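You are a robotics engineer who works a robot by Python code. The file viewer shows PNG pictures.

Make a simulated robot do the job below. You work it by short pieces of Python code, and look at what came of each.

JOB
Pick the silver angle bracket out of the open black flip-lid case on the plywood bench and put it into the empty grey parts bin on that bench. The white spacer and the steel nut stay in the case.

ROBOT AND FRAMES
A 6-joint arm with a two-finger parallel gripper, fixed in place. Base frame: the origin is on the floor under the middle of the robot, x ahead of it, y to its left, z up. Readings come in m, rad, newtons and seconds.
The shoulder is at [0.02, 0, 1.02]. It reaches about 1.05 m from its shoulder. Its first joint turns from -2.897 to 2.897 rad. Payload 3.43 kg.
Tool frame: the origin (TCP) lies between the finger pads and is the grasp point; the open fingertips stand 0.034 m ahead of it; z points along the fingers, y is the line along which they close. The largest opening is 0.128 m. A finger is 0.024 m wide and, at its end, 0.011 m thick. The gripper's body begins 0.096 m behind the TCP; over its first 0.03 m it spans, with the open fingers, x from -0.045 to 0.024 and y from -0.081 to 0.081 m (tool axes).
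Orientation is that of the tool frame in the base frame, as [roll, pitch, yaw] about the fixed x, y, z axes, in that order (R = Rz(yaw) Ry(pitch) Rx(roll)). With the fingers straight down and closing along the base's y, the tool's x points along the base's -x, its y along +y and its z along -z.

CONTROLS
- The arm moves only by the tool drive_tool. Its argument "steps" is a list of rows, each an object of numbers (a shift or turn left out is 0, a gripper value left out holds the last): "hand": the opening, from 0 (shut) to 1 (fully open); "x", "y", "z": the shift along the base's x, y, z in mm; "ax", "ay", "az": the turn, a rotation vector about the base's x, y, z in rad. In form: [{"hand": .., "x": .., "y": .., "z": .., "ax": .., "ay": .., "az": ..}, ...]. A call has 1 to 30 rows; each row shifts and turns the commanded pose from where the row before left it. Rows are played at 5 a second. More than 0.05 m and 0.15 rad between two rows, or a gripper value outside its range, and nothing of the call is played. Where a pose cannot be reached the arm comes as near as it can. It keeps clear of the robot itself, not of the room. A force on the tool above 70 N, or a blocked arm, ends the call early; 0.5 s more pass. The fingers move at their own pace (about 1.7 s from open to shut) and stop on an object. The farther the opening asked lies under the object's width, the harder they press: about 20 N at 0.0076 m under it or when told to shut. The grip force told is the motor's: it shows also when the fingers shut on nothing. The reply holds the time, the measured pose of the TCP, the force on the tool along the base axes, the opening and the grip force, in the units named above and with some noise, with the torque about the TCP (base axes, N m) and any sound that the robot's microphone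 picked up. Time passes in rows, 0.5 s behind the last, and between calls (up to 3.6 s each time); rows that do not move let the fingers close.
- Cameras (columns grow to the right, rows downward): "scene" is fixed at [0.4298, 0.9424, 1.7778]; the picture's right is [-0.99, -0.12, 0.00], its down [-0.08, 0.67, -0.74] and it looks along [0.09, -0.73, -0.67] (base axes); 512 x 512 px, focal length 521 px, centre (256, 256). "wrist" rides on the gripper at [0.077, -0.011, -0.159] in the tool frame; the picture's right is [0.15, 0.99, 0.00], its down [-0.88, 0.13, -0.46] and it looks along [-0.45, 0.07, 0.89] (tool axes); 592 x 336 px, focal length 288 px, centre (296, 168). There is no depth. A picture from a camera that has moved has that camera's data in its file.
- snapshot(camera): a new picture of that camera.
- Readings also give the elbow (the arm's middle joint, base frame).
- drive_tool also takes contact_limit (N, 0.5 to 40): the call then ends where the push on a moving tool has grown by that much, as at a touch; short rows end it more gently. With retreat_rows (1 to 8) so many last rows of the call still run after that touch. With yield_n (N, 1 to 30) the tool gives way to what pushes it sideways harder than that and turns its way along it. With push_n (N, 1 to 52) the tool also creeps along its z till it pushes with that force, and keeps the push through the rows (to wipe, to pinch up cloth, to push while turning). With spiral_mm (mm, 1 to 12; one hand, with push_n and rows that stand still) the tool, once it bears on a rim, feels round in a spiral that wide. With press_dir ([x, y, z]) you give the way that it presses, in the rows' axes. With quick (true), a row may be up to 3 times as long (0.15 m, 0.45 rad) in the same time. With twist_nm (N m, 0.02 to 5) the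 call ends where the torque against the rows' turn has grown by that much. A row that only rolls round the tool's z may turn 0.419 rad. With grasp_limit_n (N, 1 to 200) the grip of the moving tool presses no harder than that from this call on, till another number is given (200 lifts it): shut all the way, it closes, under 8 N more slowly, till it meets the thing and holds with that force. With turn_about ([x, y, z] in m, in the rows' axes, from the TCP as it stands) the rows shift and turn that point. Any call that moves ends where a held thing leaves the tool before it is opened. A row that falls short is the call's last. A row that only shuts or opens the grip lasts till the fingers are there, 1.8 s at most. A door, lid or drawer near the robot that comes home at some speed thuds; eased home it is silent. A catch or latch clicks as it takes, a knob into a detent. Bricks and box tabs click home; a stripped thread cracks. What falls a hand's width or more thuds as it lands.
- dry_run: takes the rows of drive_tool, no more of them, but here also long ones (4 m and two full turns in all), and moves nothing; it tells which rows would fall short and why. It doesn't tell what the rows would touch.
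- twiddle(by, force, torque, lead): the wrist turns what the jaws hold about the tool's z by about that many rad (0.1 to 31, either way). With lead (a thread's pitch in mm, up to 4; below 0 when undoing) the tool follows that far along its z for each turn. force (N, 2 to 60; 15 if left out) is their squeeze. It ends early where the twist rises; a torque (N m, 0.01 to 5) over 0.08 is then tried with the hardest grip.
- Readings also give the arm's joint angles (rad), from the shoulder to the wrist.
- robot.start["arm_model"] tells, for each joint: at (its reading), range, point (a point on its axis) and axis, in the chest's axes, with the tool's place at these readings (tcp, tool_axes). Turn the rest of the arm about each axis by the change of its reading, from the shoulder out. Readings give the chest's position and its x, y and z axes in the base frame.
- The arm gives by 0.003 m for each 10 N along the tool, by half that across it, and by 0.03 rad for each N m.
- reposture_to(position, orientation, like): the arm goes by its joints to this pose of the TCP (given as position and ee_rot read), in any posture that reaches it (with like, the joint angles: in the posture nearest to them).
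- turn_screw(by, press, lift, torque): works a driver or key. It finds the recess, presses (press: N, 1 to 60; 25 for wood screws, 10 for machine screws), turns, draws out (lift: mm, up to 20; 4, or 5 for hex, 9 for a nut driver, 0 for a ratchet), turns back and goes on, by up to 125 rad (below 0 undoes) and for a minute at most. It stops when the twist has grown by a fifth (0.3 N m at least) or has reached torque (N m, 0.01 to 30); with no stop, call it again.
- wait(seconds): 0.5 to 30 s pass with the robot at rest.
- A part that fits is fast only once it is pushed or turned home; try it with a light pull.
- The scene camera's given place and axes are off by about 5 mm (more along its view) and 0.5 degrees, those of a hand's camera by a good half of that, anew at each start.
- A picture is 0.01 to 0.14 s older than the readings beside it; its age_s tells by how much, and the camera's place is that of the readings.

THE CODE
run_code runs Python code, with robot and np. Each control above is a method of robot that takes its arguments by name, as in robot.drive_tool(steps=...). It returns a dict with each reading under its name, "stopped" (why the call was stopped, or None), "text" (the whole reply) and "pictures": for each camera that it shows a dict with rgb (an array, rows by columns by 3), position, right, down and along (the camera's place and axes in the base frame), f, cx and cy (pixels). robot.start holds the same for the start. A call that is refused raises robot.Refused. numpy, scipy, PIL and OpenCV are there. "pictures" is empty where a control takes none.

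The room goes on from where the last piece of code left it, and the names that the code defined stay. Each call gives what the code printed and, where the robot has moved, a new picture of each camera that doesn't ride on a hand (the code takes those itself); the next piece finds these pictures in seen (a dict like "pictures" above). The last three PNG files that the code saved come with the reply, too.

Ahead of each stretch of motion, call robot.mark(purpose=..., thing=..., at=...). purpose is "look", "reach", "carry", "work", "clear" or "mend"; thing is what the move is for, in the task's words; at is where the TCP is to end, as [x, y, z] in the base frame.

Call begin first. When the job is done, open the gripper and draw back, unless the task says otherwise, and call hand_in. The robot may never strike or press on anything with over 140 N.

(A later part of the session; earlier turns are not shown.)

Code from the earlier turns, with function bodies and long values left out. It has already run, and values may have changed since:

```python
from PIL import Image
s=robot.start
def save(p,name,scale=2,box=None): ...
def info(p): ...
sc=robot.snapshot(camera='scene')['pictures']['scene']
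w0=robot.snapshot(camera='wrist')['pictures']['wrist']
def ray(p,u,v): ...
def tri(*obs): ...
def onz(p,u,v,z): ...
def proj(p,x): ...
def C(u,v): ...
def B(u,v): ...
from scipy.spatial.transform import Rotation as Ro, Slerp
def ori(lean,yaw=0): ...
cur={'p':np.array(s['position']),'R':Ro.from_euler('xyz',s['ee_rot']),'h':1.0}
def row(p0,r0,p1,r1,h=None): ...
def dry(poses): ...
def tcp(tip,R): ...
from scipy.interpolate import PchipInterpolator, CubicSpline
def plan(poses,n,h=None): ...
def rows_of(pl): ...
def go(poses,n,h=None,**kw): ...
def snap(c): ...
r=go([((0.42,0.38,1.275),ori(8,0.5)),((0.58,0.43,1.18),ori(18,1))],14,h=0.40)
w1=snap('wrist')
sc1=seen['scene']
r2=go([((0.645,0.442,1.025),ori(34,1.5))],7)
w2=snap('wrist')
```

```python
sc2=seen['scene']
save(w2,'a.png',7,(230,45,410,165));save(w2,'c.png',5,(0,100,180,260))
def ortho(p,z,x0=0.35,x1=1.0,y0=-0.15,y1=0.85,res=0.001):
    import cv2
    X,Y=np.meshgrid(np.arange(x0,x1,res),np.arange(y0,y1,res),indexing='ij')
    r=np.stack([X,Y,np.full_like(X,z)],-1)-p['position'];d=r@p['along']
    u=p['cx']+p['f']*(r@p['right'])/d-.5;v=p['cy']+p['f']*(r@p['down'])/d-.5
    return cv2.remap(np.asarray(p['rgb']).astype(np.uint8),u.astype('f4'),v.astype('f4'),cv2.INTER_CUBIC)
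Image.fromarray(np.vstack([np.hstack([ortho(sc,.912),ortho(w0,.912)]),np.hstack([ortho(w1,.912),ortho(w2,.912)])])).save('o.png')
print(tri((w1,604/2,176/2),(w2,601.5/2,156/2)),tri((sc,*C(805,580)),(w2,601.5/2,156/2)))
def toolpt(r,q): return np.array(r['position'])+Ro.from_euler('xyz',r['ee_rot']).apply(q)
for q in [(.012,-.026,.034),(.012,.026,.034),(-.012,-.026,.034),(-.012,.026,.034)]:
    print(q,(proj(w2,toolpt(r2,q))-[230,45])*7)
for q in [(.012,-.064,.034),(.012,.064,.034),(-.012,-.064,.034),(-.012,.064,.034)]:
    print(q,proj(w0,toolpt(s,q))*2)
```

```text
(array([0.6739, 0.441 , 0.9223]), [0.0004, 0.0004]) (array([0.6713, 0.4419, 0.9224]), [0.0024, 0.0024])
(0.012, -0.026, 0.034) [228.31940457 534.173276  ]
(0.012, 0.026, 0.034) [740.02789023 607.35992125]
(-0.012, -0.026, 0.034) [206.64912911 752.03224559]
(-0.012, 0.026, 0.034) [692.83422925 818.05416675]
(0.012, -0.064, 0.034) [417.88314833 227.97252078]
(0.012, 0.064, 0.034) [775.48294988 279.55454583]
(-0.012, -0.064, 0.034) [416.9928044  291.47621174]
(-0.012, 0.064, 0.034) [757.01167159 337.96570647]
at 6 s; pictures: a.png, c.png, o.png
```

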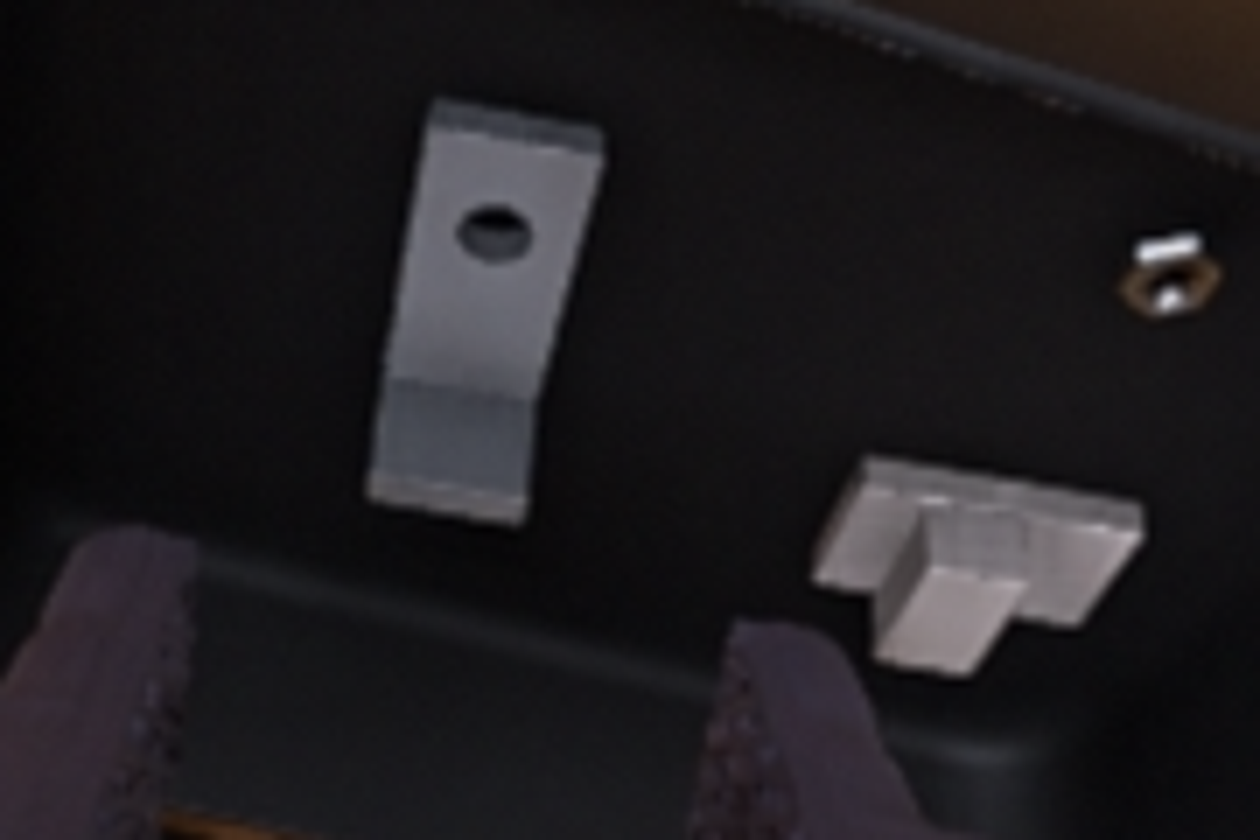

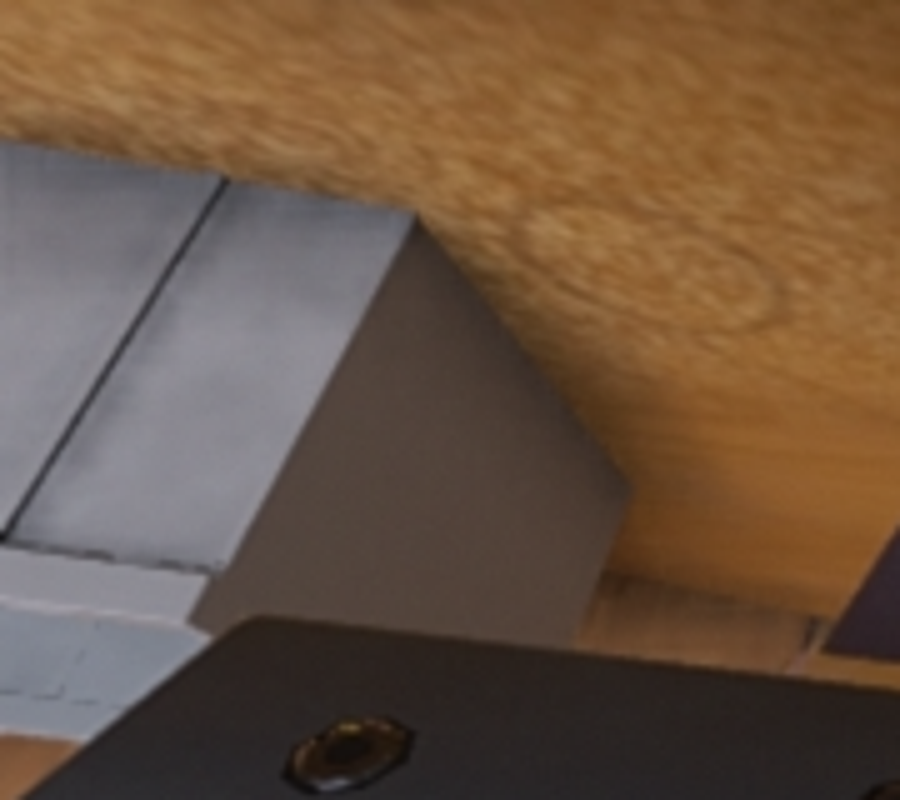

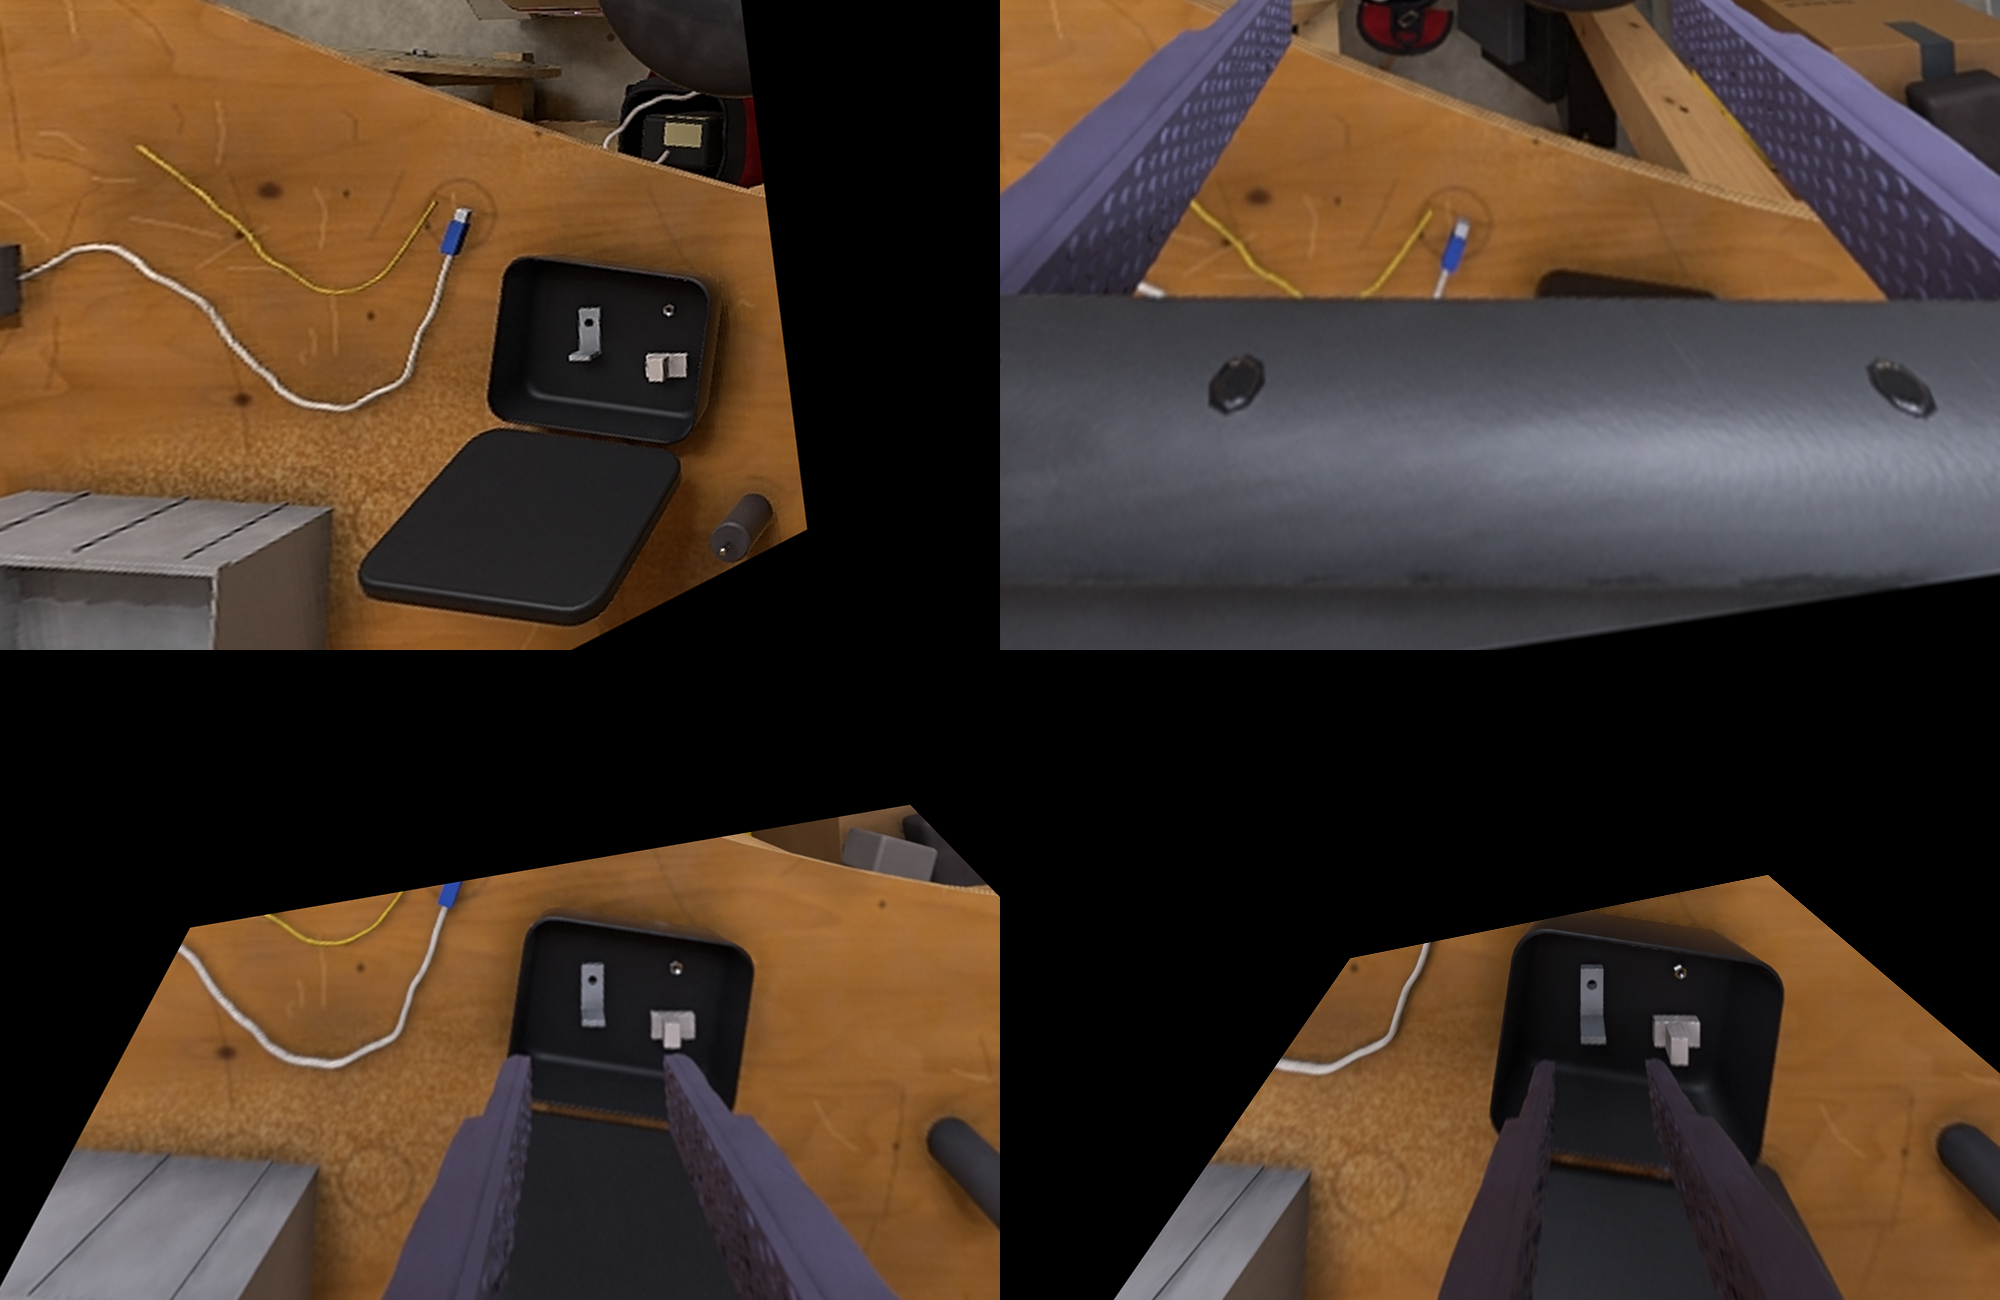

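```python
from scipy.optimize import least_squares
cams={'s':sc,'0':w0,'1':w1,'2':w2}
off={'s':(0,0),'0':(1000,0),'1':(0,650),'2':(1000,650)}
def O(c,u,v): return tuple(proj(cams[c],(0.35+(v-off[c][1]-.5)*.001,-0.15+(u-off[c][0]-.5)*.001,.912)))
A1=lambda u,v:(240+u/6,25+v/6); A2=lambda u,v:(230+u/7,45+v/7); Cc=lambda u,v:(u/5,100+v/5)
import cv2
def dark(c,uv,rad=4):
    g=cv2.GaussianBlur(np.asarray(cams[c]['rgb'])[...,0].astype('f4'),(0,0),.6)
    u,v=uv
    for _ in range(3):
        pt=cv2.getRectSubPix(g,(2*rad+1,2*rad+1),(u-.5,v-.5));w=np.clip((np.median(pt)+pt.min())/2-pt,0,None)
        yy,xx=np.mgrid[-rad:rad+1,-rad:rad+1];u+=float((w*xx).sum()/w.sum());v+=float((w*yy).sum()/w.sum())
    return (u,v)
D=lambda c,u,v,rad=4:dark(c,O(c,u,v),rad)
pts={
 'k0':(1,{'s':D('s',269,190,6),'0':D('0',1258,196,6)}),
 'k1':(1,{'s':D('s',242,400,5),'1':D('1',226,1053,7)}),
 'k2':(1,{'s':D('s',371,316),'1':D('1',360,968),'2':D('2',1353,968,9)}),
 'k3':(1,{'s':D('s',346,193),'0':D('0',1338,201,3)}),
 'k4':(1,{'s':D('s',538,133,2),'0':D('0',1536,142,2)}),
 'k5':(1,{'1':D('1',896,1146,3),'2':D('2',1905,1152,3)}),
 'b2':(1,{'s':B(660,825),'1':Cc(718,258),'2':Cc(416,214)}),
 'b1':(1,{'s':B(183,755),'1':Cc(778,560),'2':Cc(632,485)}),
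 'rib1':(1,{'s':B(712,745),'1':Cc(587,229),'2':Cc(227,179)}),
 'rib2':(1,{'s':B(802,575),'1':Cc(291,175)}),
 't2':(0,{'s':B(610,601),'1':Cc(561,492),'2':Cc(189,621)}),
 'rib1t':(0,{'s':B(662,550),'1':Cc(431,437),'2':Cc(3,541)}),
 'wire':(0,{'s':O('s',435,202),'0':O('0',1430,212)}),
 'hole':(0,{'s':C(805,580),'1':A1(372,376),'2':A2(495,233)}),
 'nut':(0,{'s':C(781,783),'1':A1(708,393),'2':A2(1171,283)}),
 'c1':(0,{'s':C(848,560),'1':A1(338,320),'2':A2(428,128)}),
 'c2':(0,{'s':C(838,609),'1':A1(428,331),'2':A2(605,158)}),
 'i1':(0,{'1':A1(312,466),'2':A2(386,377)}),
 'i2':(0,{'1':A1(397,478),'2':A2(539,402)}),
 'u1':(0,{'s':C(722,524),'1':A1(304,524),'2':A2(366,497)}),
 'u2':(0,{'s':C(706,570),'1':A1(390,537),'2':A2(523,526)}),
 'sp1':(0,{'s':C(648,818),'1':A1(720,548),'2':A2(1144,533)}),
 'sp2':(0,{'s':C(584,808),'1':A1(697,623),'2':A2(1079,628)}),
}
fing=[('2',toolpt(r2,(.012,-.026,.034)),A2(196,540)),('2',toolpt(r2,(.012,.026,.034)),A2(733,620)),('0',toolpt(s,(.012,-.064,.034)),(401/2,227/2)),('0',toolpt(s,(.012,.064,.034)),(779/2,284/2))]
def pj(p,x,q):
    M=np.array([p['right'],p['down'],p['along']]);r=M@(np.array(x)-p['position'])-q[:3]
    r=Ro.from_rotvec(q[3:6]).apply(r);n=r[:2]/r[2]
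    return np.array([p['cx'],p['cy']])+p['f']*(1+q[6])*n*(1+q[7]*(n@n))
names=list(pts)
X0=np.array([tri(*[(cams[c],*uv) for c,uv in pts[n][1].items()])[0] for n in names])
def solve(fw=1.,si=.05):
  def res(z):
    qs,qw,zb_=z[:8],z[8:16],z[16];e=z[17:35].reshape(3,6);X=z[35:].reshape(-1,3);o=[]
    for n,x in zip(names,X):
        for c,uv in pts[n][1].items():
            q=qs if c=='s' else qw+np.r_[e[int(c)],0,0]
            o+=list((pj(cams[c],x,q)-uv)/.5)
        if pts[n][0]: o.append((x[2]-zb_)/.0005)
    for c,x,uv in fing:o+=list(fw*(pj(cams[c],x,qw)-uv)/1.5)
    o+=list(qs/[.004,.004,.007,.007,.007,.007,si,si])+list(qw/[.003,.003,.004,.004,.004,.004,si,si])+list((e/[.0005,.0005,.0005,.001,.001,.001]).ravel())
    return np.array(o)
  so=least_squares(res,np.r_[np.zeros(16),.912,np.zeros(18),X0.ravel()],loss='soft_l1',x_scale=.01)
  z=so.x;print('cost',so.cost,'\nscene',z[:8].round(4),'\nwrist',z[8:16].round(4),'zb',z[16].round(4))
  X=dict(zip(names,z[35:].reshape(-1,3)));print({k:X[k].round(4).tolist() for k in ['hole','c1','c2','i1','i2','u1','u2','b2','b1','t2','rib2','sp1','nut']})
  print([ (pj(cams[c],x,z[8:16])-uv).round(1) for c,x,uv in fing])
  return z,X
solve(0,.0001);solve(0);z,X=solve(1)
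```

```text
cost 11.507801356635623 
scene [-0.0024  0.     -0.003  -0.006  -0.0059 -0.0034 -0.      0.    ] 
wrist [-0.0004 -0.0039  0.0052 -0.0021 -0.0018  0.0043 -0.      0.    ] zb 0.9168
{'hole': [0.6674, 0.4395, 0.9262], 'c1': [0.6541, 0.4294, 0.926], 'c2': [0.6527, 0.45, 0.927], 'i1': [0.6936, 0.4295, 0.9277], 'i2': [0.6925, 0.45, 0.9285], 'u1': [0.7004, 0.4293, 0.9424], 'u2': [0.6997, 0.4501, 0.9435], 'b2': [0.8553, 0.1751, 0.9168], 'b1': [1.0496, 0.1627, 0.9167], 't2': [0.8521, 0.1752, 1.0306], 'rib2': [0.8442, 0.0304, 0.9169], 'sp1': [0.6984, 0.5358, 0.9274], 'nut': [0.6557, 0.5189, 0.9273]}
[array([4. , 4.1]), array([2.2, 3.6]), array([6.4, 5. ]), array([0.7, 3.6])]
cost 10.464327261354882 
scene [-0.0022  0.0002 -0.0033 -0.0069 -0.0043 -0.0027 -0.0022  0.0116] 
wrist [-0.0006 -0.0023  0.0045 -0.0023 -0.0017  0.0051 -0.0017  0.0102] zb 0.9174
{'hole': [0.6689, 0.4395, 0.9263], 'c1': [0.6556, 0.4293, 0.926], 'c2': [0.6541, 0.45, 0.9271], 'i1': [0.6951, 0.4294, 0.928], 'i2': [0.6939, 0.45, 0.9288], 'u1': [0.702, 0.4292, 0.9427], 'u2': [0.7012, 0.4502, 0.9439], 'b2': [0.8575, 0.1746, 0.9174], 'b1': [1.052, 0.1622, 0.9173], 't2': [0.8544, 0.1751, 1.0313], 'rib2': [0.8467, 0.031, 0.9175], 'sp1': [0.6993, 0.5361, 0.9283], 'nut': [0.6567, 0.5192, 0.928]}
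[array([4.5, 2. ]), array([2.3, 1.6]), array([7.1, 2.8]), array([0.6, 1.6])]
cost 12.115389501516686 
scene [-0.0035  0.0003 -0.0028 -0.0046 -0.003  -0.0041 -0.0045  0.0113] 
wrist [ 0.0017 -0.002   0.0098  0.0001 -0.0022  0.0053 -0.0048  0.0061] zb 0.9163
{'hole': [0.6717, 0.4423, 0.9254], 'c1': [0.6584, 0.4322, 0.9252], 'c2': [0.657, 0.4528, 0.9262], 'i1': [0.6979, 0.4323, 0.927], 'i2': [0.6968, 0.4528, 0.9278], 'u1': [0.7047, 0.4321, 0.9417], 'u2': [0.704, 0.453, 0.9428], 'b2': [0.8606, 0.1775, 0.9163], 'b1': [1.0558, 0.1647, 0.9163], 't2': [0.8571, 0.1781, 1.0302], 'rib2': [0.8497, 0.0336, 0.9164], 'sp1': [0.7023, 0.5387, 0.9271], 'nut': [0.6597, 0.5218, 0.9268]}
[array([ 0.1, -0.2]), array([-0.2, -0.2]), array([1.3, 0.5]), array([-0.7, -0.1])]
at 6 s; pictures: none, as the robot has not moved
```

```python
Rg=ori(34,0.8)
bias=np.array([0.0008,0.0008,-0.0015])
G=tcp((0.701,0.4425,0.930),Rg)
robot.mark(purpose='reach',thing='silver angle bracket',at=G.round(4).tolist())
ra=go([(G+bias+[-0.004,0,0.010],Rg)],5,h=0.33)
r3=go([(G+bias,Rg)],3,contact_limit=4)
w3=snap('wrist');save(w3,'wrist.png',2);save(w3,'a.png',6,(210,40,390,190));print(G)
```

```text
time_s: 7.0
position: [0.6782, 0.4439, 0.9673]
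ee_rot: [-3.139, 0.592, -3.125]
force: [-0.3, -0.3, -0.4]
ft_torque: [0.01, 0.02, -0.03]
grip_width: 0.0425
grip_force: 0.1
joint angles: [-0.705, 0.721, 0.0, 1.237, -0.527, 0.78, 0.991]
elbow: [0.243, 0.1887, 1.2929]
joints allow a turn about the tool's z of: [1.92, -4.014]
chest position: [0.0007, -0.0005, 1.019]
chest axes: [[1.0, -0.0001, -0.0005], [0.0001, 1.0, -0.0001], [0.0005, 0.0001, 1.0]]
cmd [0.6788 0.443  0.9667] [-3.142  0.593 -3.128]
time_s: 8.0
position: [0.6814, 0.4414, 0.9599]
ee_rot: [-3.141, 0.592, -3.125]
force: [0.3, 0.0, 0.5]
ft_torque: [0.01, -0.01, -0.01]
grip_width: 0.0425
grip_force: 0.0
joint angles: [-0.702, 0.737, 0.0, 1.234, -0.532, 0.766, 0.997]
elbow: [0.2482, 0.1905, 1.2879]
joints allow a turn about the tool's z of: [1.92, -4.014]
chest position: [0.0007, -0.0006, 1.019]
chest axes: [[1.0, -0.0001, -0.0004], [0.0001, 1.0, -0.0001], [0.0004, 0.0001, 1.0]]
cmd [0.6828 0.443  0.9567] [-3.142  0.593 -3.128]
[0.68198929 0.44223454 0.95818728]
at 8 s; pictures: scene, wrist.png, a.png
```

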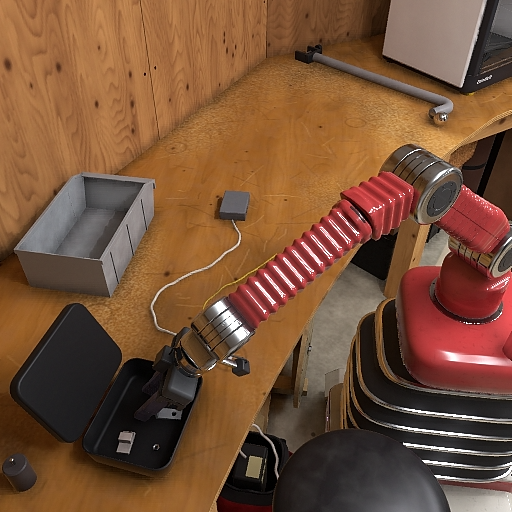

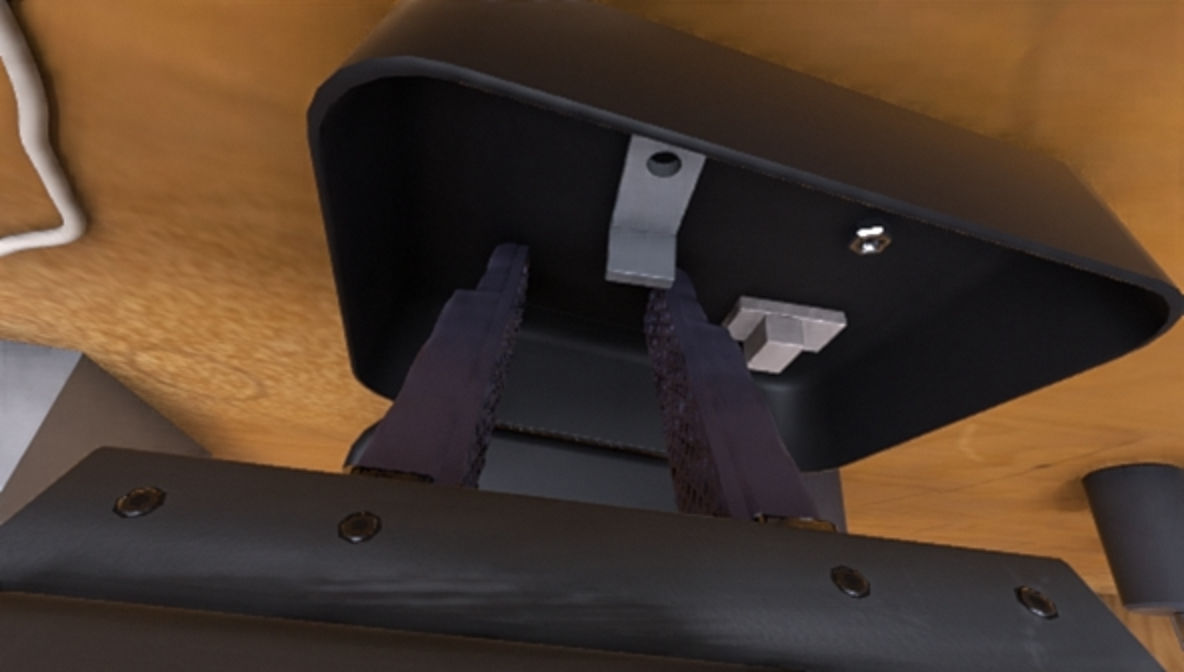

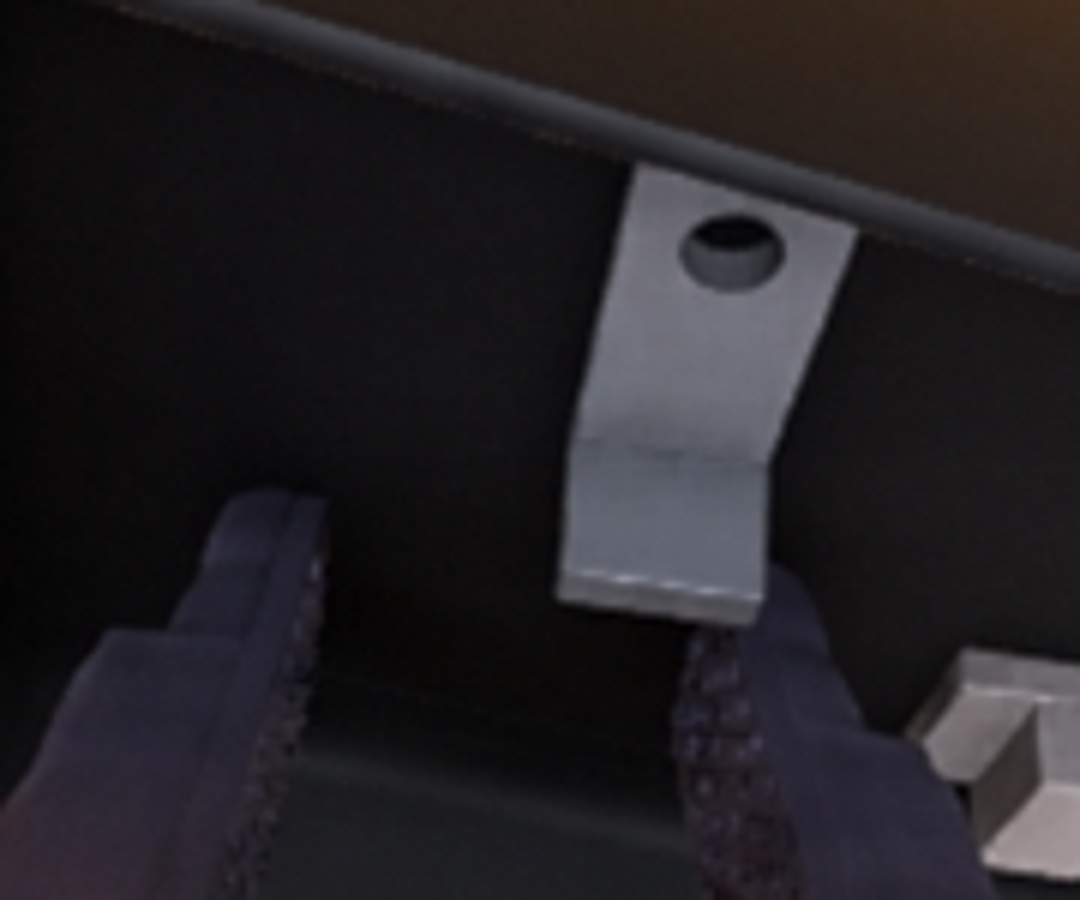

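```python
sc3=snap('scene');w3b=snap('wrist')
box=(70,340,220,490)
ims=[Image.fromarray(np.asarray(p['rgb']).astype(np.uint8)).crop(box).resize((750,750),Image.BICUBIC) for p in (sc,sc2,sc3)]
Image.fromarray(np.hstack([np.asarray(i) for i in ims])).save('cmp.png');save(w3b,'a.png',6,(210,40,390,190))
qs,qw=z[:8],z[8:16]
def ray2(p,uv,q):
    M=np.array([p['right'],p['down'],p['along']]);n=(np.array(uv)-[p['cx'],p['cy']])/(p['f']*(1+q[6]));m=n.copy()
    for _ in range(5):m=n/(1+q[7]*(m@m))
    d=M.T@Ro.from_rotvec(-q[3:6]).apply(np.r_[m,1]);return p['position']+M.T@q[:3],d/np.linalg.norm(d)
def onz2(p,uv,zz,q):
    o,d=ray2(p,uv,q);return (o+d*(zz-o[2])/d[2]).round(4)
A3=lambda u,v:(210+u/6,40+v/6)
for n,uv,zz in [('hole',A3(732,253),.9258),('i1',A3(571,437),.9265),('i2',A3(770,467),.9265),('u1',A3(556,600),.942),('u2',A3(754,627),.942),('e1',A3(636,168),.926),('e2',A3(858,230),.926),('nut',(870/2,243/2),.9268),('sp1',(846/2,322/2),.927)]:
    print(n,onz2(w3,uv,zz,qw),X.get(n,np.zeros(3)).round(4))
print(ra['stopped'],r3['stopped'])
```

```text
hole [0.6464 0.4555 0.9258] [0.6717 0.4423 0.9254]
i1 [0.6736 0.4457 0.9265] [0.6979 0.4323 0.927 ]
i2 [0.6732 0.4665 0.9265] [0.6968 0.4528 0.9278]
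u1 [0.6805 0.4465 0.942 ] [0.7047 0.4321 0.9417]
u2 [0.6798 0.4669 0.942 ] [0.704  0.453  0.9428]
e1 [0.6388 0.4452 0.926 ] [0. 0. 0.]
e2 [0.6412 0.4654 0.926 ] [0. 0. 0.]
nut [0.6621 0.523  0.9268] [0.6597 0.5218 0.9268]
sp1 [0.7047 0.5392 0.927 ] [0.7023 0.5387 0.9271]
None None
at 8 s; pictures: a.png
```

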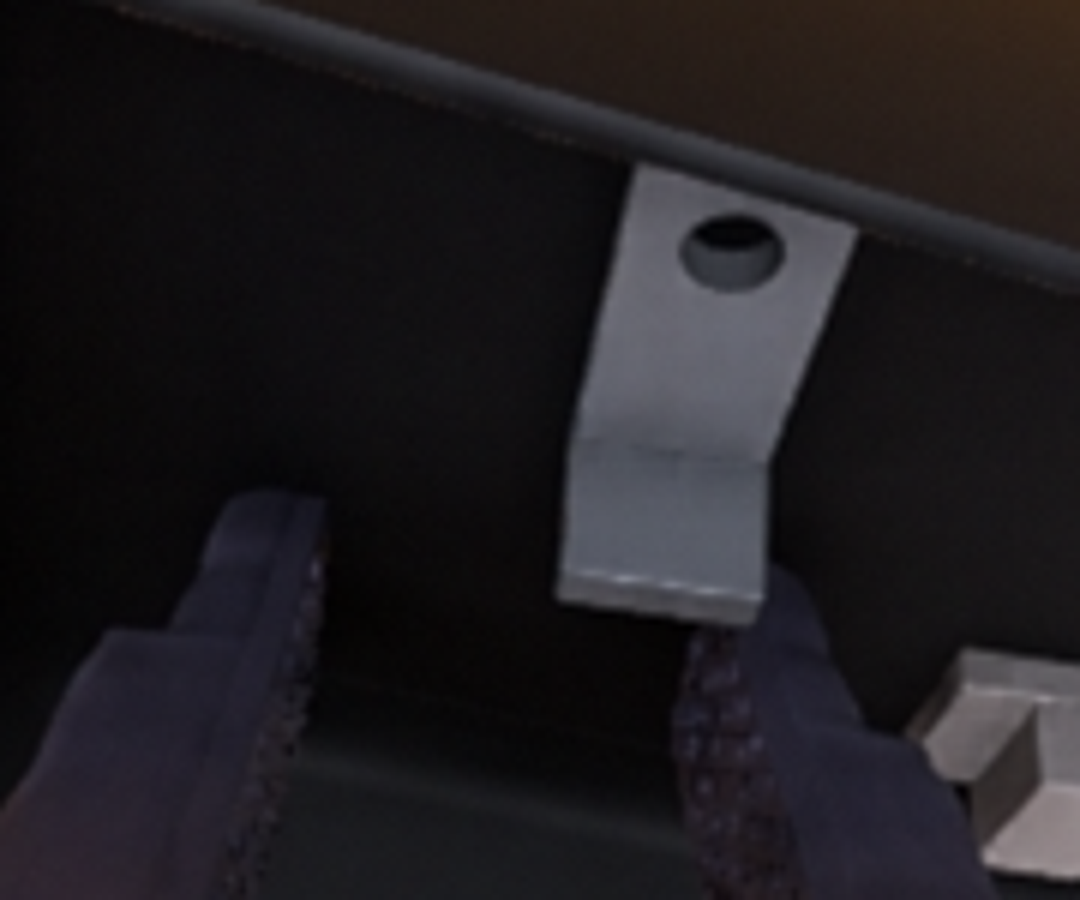

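View /workdir/runs/start0/cmp.png

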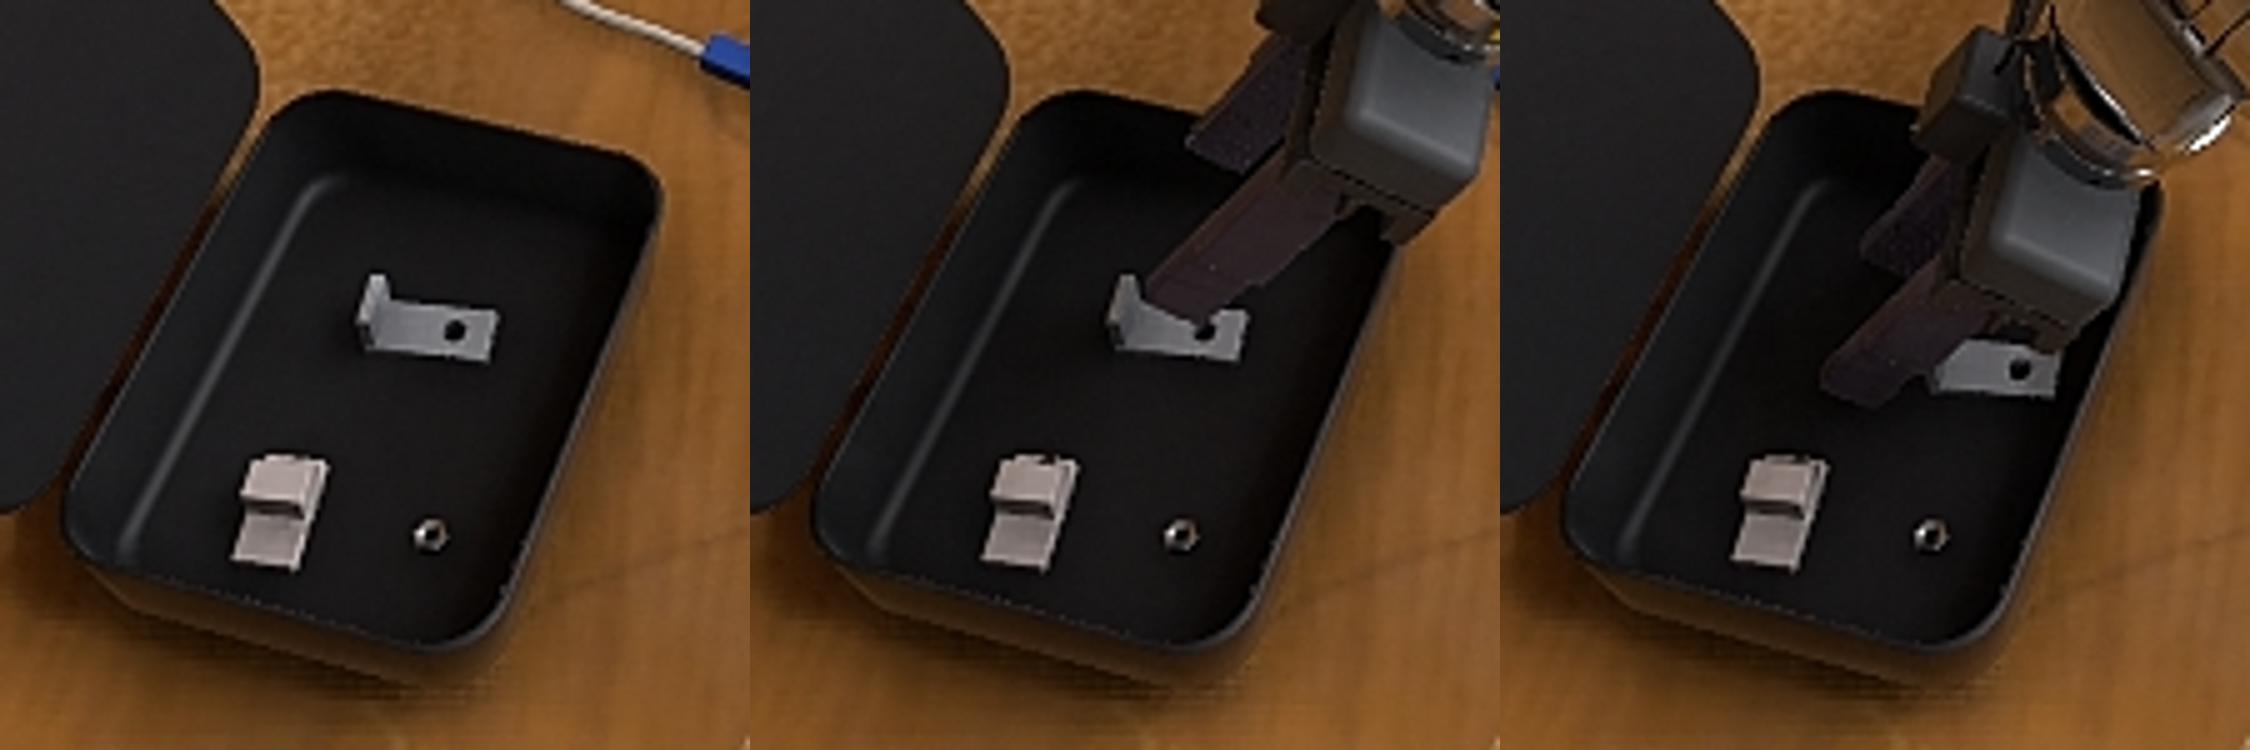

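```python
print(onz2(sc3,(70+(2020-1500)/5,340+369/5),.9258,qs),onz2(sc,(70+455/5,340+330/5),.9258,qs))
G=tcp((0.6755,0.4560,0.930),Rg)
robot.mark(purpose='mend',thing='silver angle bracket',at=G.round(4).tolist())
p0=cur['p'].copy()
r4=go([(p0+[0,0.0105,0.002],Rg),(p0+[-0.010,0.0135,0.002],Rg),(G+[0,0.0003,-0.0015],Rg)],6,contact_limit=5)
w4=snap('wrist');save(w4,'wrist.png',2);save(w4,'a.png',6,(210,40,390,190));print(G)
```

```text
[0.6443 0.4551 0.9258] [0.6721 0.4422 0.9258]
time_s: 10.2
position: [0.6554, 0.4556, 0.9588]
ee_rot: [-3.141, 0.592, -3.125]
force: [0.8, 0.3, 0.4]
ft_torque: [0.01, -0.03, 0.0]
grip_width: 0.0427
grip_force: 0.2
joint angles: [-0.74, 0.705, 0.0, 1.288, -0.562, 0.764, 1.058]
elbow: [0.2352, 0.1968, 1.2992]
joints allow a turn about the tool's z of: [1.92, -4.014]
chest position: [0.0007, -0.0005, 1.019]
chest axes: [[1.0, -0.0001, -0.0004], [0.0001, 1.0, -0.0001], [0.0004, 0.0001, 1.0]]
cmd [0.6565 0.456  0.9567] [-3.142  0.593 -3.128]
[0.65648929 0.45573454 0.95818728]
at 10 s; pictures: scene, wrist.png, a.png
```

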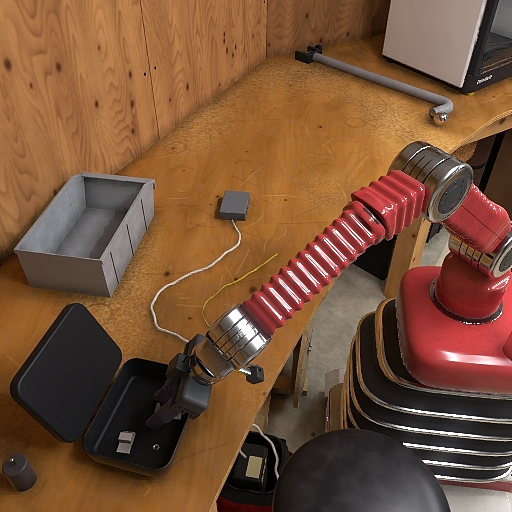

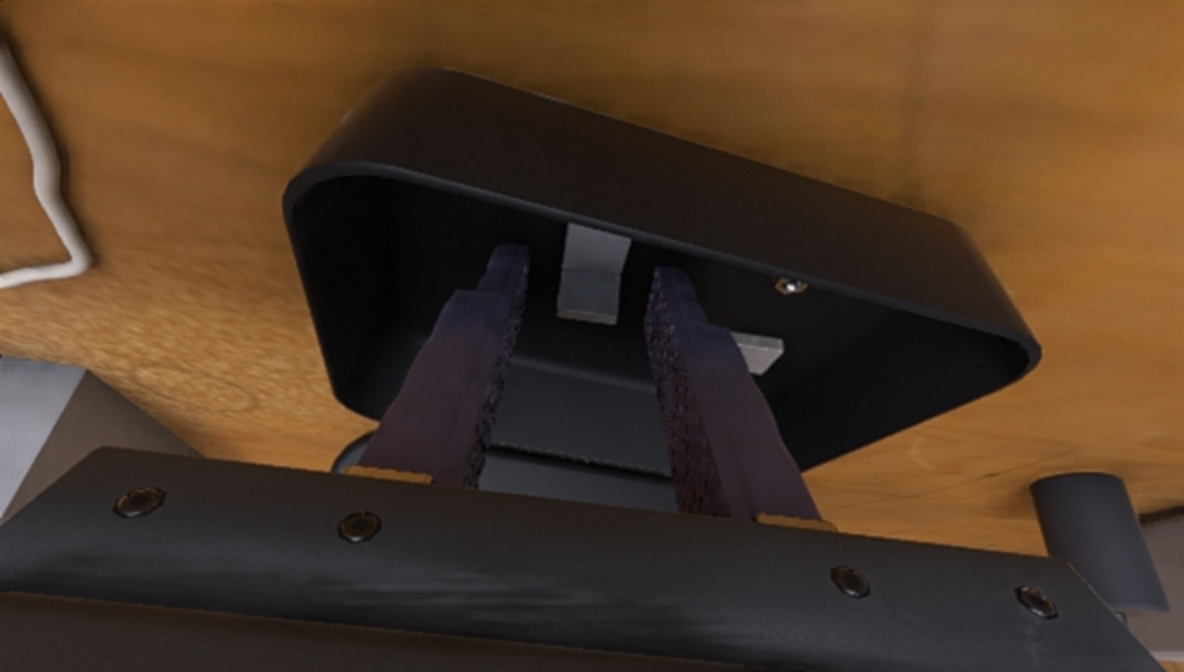

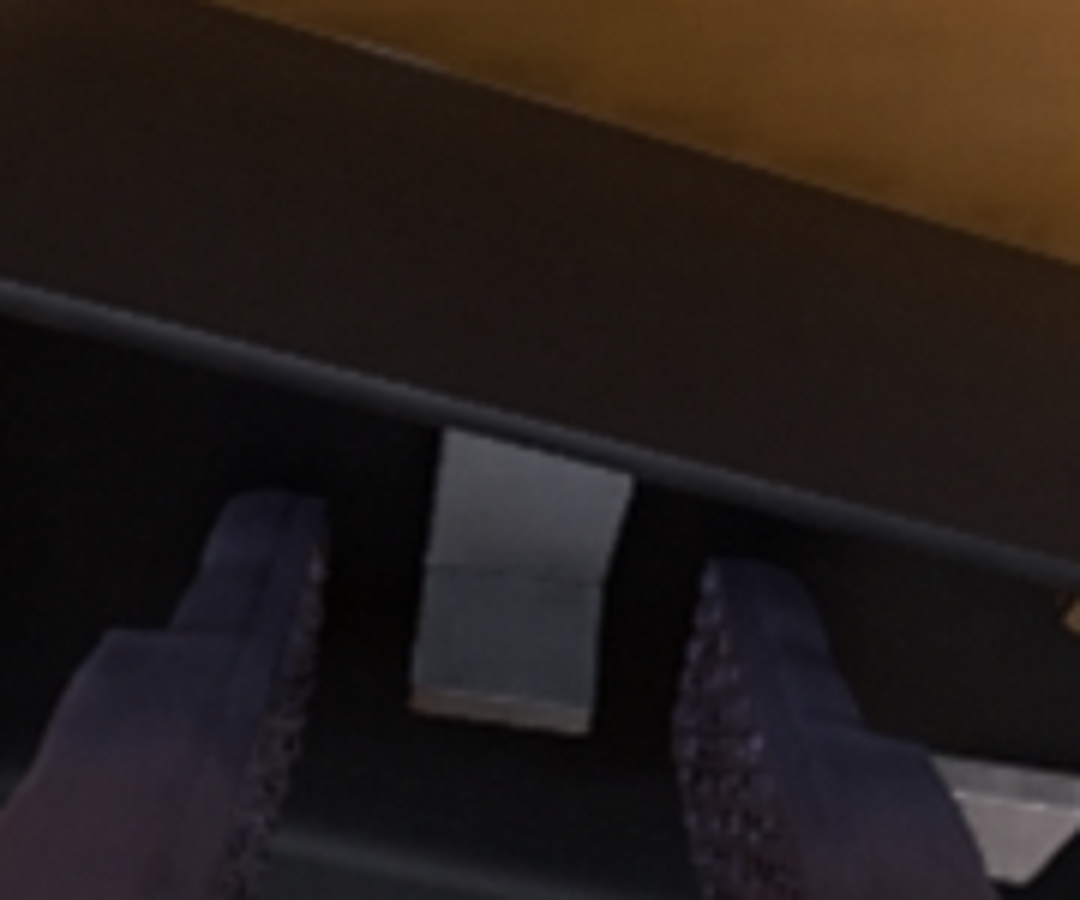

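```python
robot.mark(purpose='reach',thing='silver angle bracket',at=G.round(4).tolist())
r5=robot.drive_tool(steps=[{'hand':0.0}]);cur['h']=0.0;print(r5['text'])
w5=snap('wrist');save(w5,'a.png',5,(210,40,390,190))
if 0.015<r5['grip_width']<0.024 and r5['grip_force']>10:
    up=np.array([0.660,0.450,1.045])
    robot.mark(purpose='carry',thing='silver angle bracket',at=up.tolist())
    r6=go([(up,Rg)],5)
    w6=snap('wrist');save(w6,'wrist.png',2);save(w6,'b.png',5,(210,40,390,190))
```

```text
time_s: 11.3
position: [0.6553, 0.4558, 0.9588]
ee_rot: [-3.141, 0.592, -3.125]
force: [0.0, 0.3, 1.1]
mean force: [-0.03, 0.11, 0.53]
ft_torque: [-0.01, -0.03, -0.02]
grip_width: 0.0192
grip_force: 20.1
joint angles: [-0.74, 0.707, 0.0, 1.286, -0.56, 0.766, 1.056]
elbow: [0.2327, 0.1967, 1.2962]
joints allow a turn about the tool's z of: [1.92, -4.014]
chest position: [0.0007, -0.0006, 1.019]
chest axes: [[1.0, -0.0001, -0.0003], [0.0001, 1.0, -0.0001], [0.0003, 0.0001, 1.0]]
time_s: 12.8
position: [0.6593, 0.4497, 1.0465]
ee_rot: [-3.141, 0.592, -3.125]
force: [0.2, 0.1, -0.6]
ft_torque: [-0.01, -0.01, -0.06]
grip_width: 0.0192
grip_force: 19.9
joint angles: [-0.731, 0.642, 0.0, 1.175, -0.478, 0.916, 0.929]
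elbow: [0.2199, 0.1804, 1.313]
joints allow a turn about the tool's z of: [2.094, -3.84]
chest position: [0.0007, -0.0005, 1.019]
chest axes: [[1.0, 0.0, -0.0004], [0.0, 1.0, -0.0001], [0.0004, 0.0001, 1.0]]
cmd [0.66  0.45  1.045] [-3.142  0.593 -3.128]
at 13 s; pictures: scene, a.png, wrist.png, b.png
```

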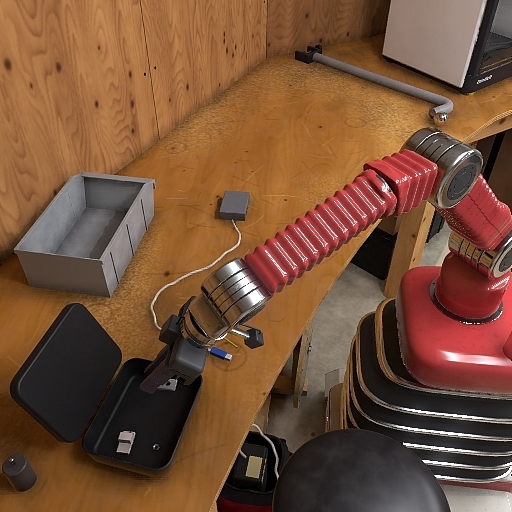

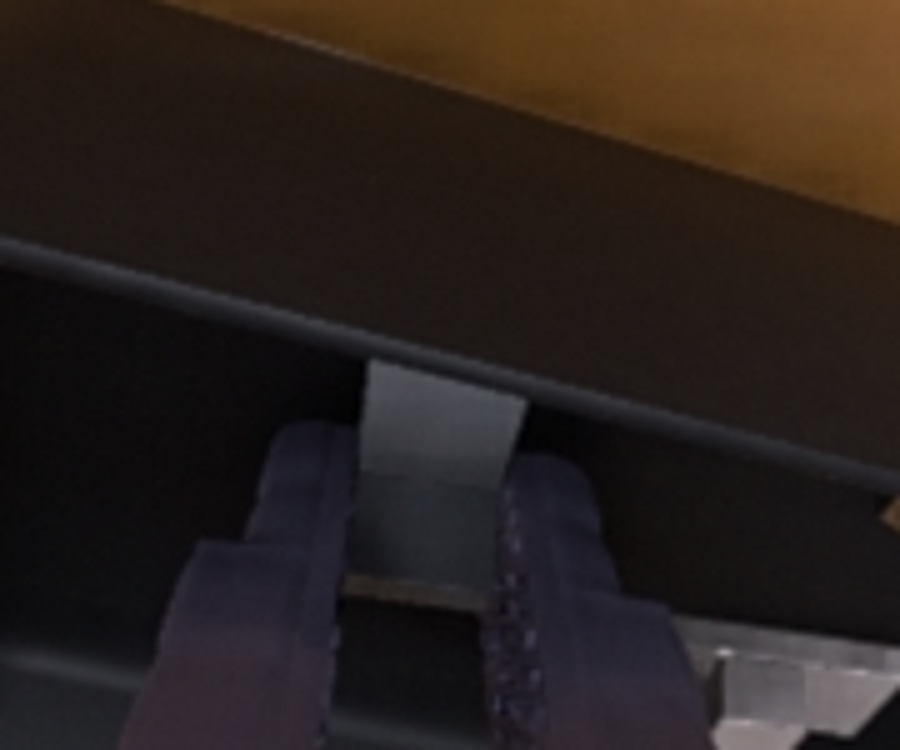

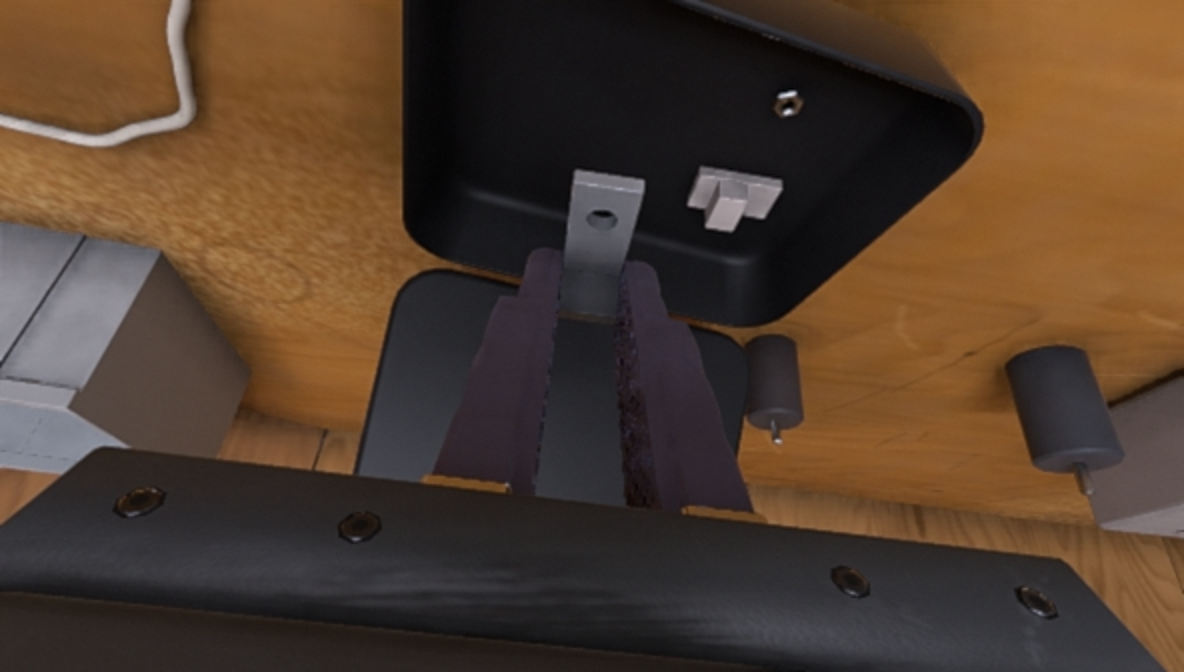

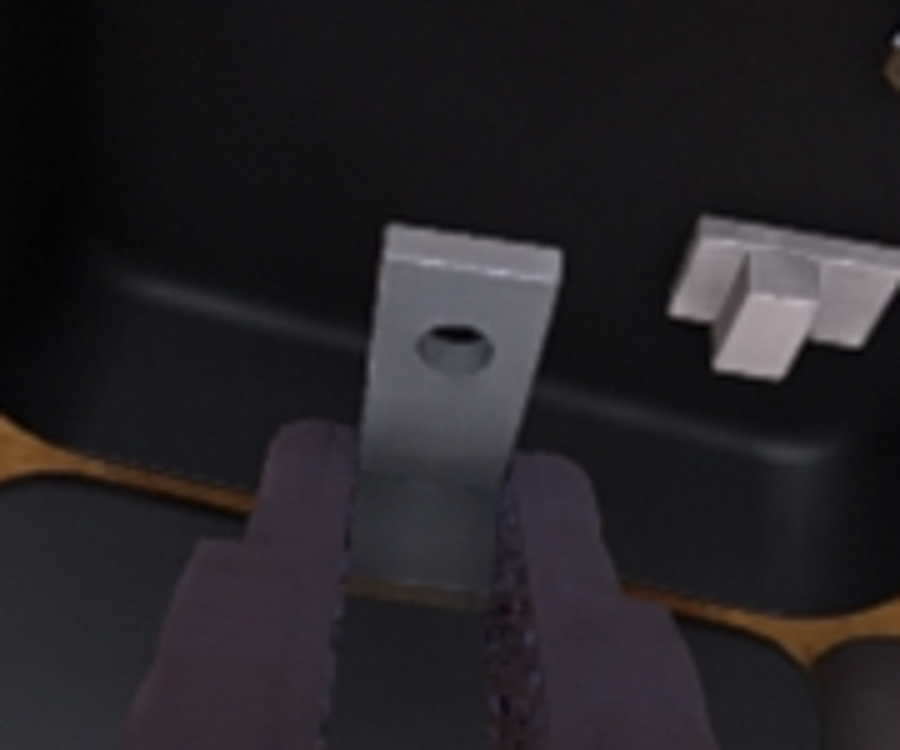

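```python
Rb=ori(34,-4)
path=[((0.70,0.30,1.10),ori(34,-1)),((0.79,0.11,1.118),ori(34,-3)),((0.895,0.012,1.098),Rb)]
d=robot.dry_run(steps=rows_of(plan(path,16)))['text'];print(d)
if 'every row is in reach' in d:
    robot.mark(purpose='carry',thing='silver angle bracket',at=[0.895,0.012,1.098])
    r7=go(path,16)
    w7=snap('wrist');save(w7,'wrist.png',2)
```

```text
every row is in reach
time_s: 16.4
position: [0.8944, 0.011, 1.1002]
ee_rot: [-3.138, 0.59, 3.077]
force: [0.3, -0.9, -1.0]
ft_torque: [0.0, -0.01, -0.03]
grip_width: 0.0192
grip_force: 19.9
joint angles: [-0.028, 0.909, 0.0, 0.569, -0.065, 1.075, 0.108]
elbow: [0.3623, 0.0119, 1.2345]
joints allow a turn about the tool's z of: [2.793, -2.967]
chest position: [0.0008, -0.0006, 1.019]
chest axes: [[1.0, 0.0, -0.0006], [0.0, 1.0, 0.0], [0.0006, 0.0, 1.0]]
cmd [0.895 0.012 1.098] [3.142 0.593 3.072]
at 16 s; pictures: scene, wrist.png
```

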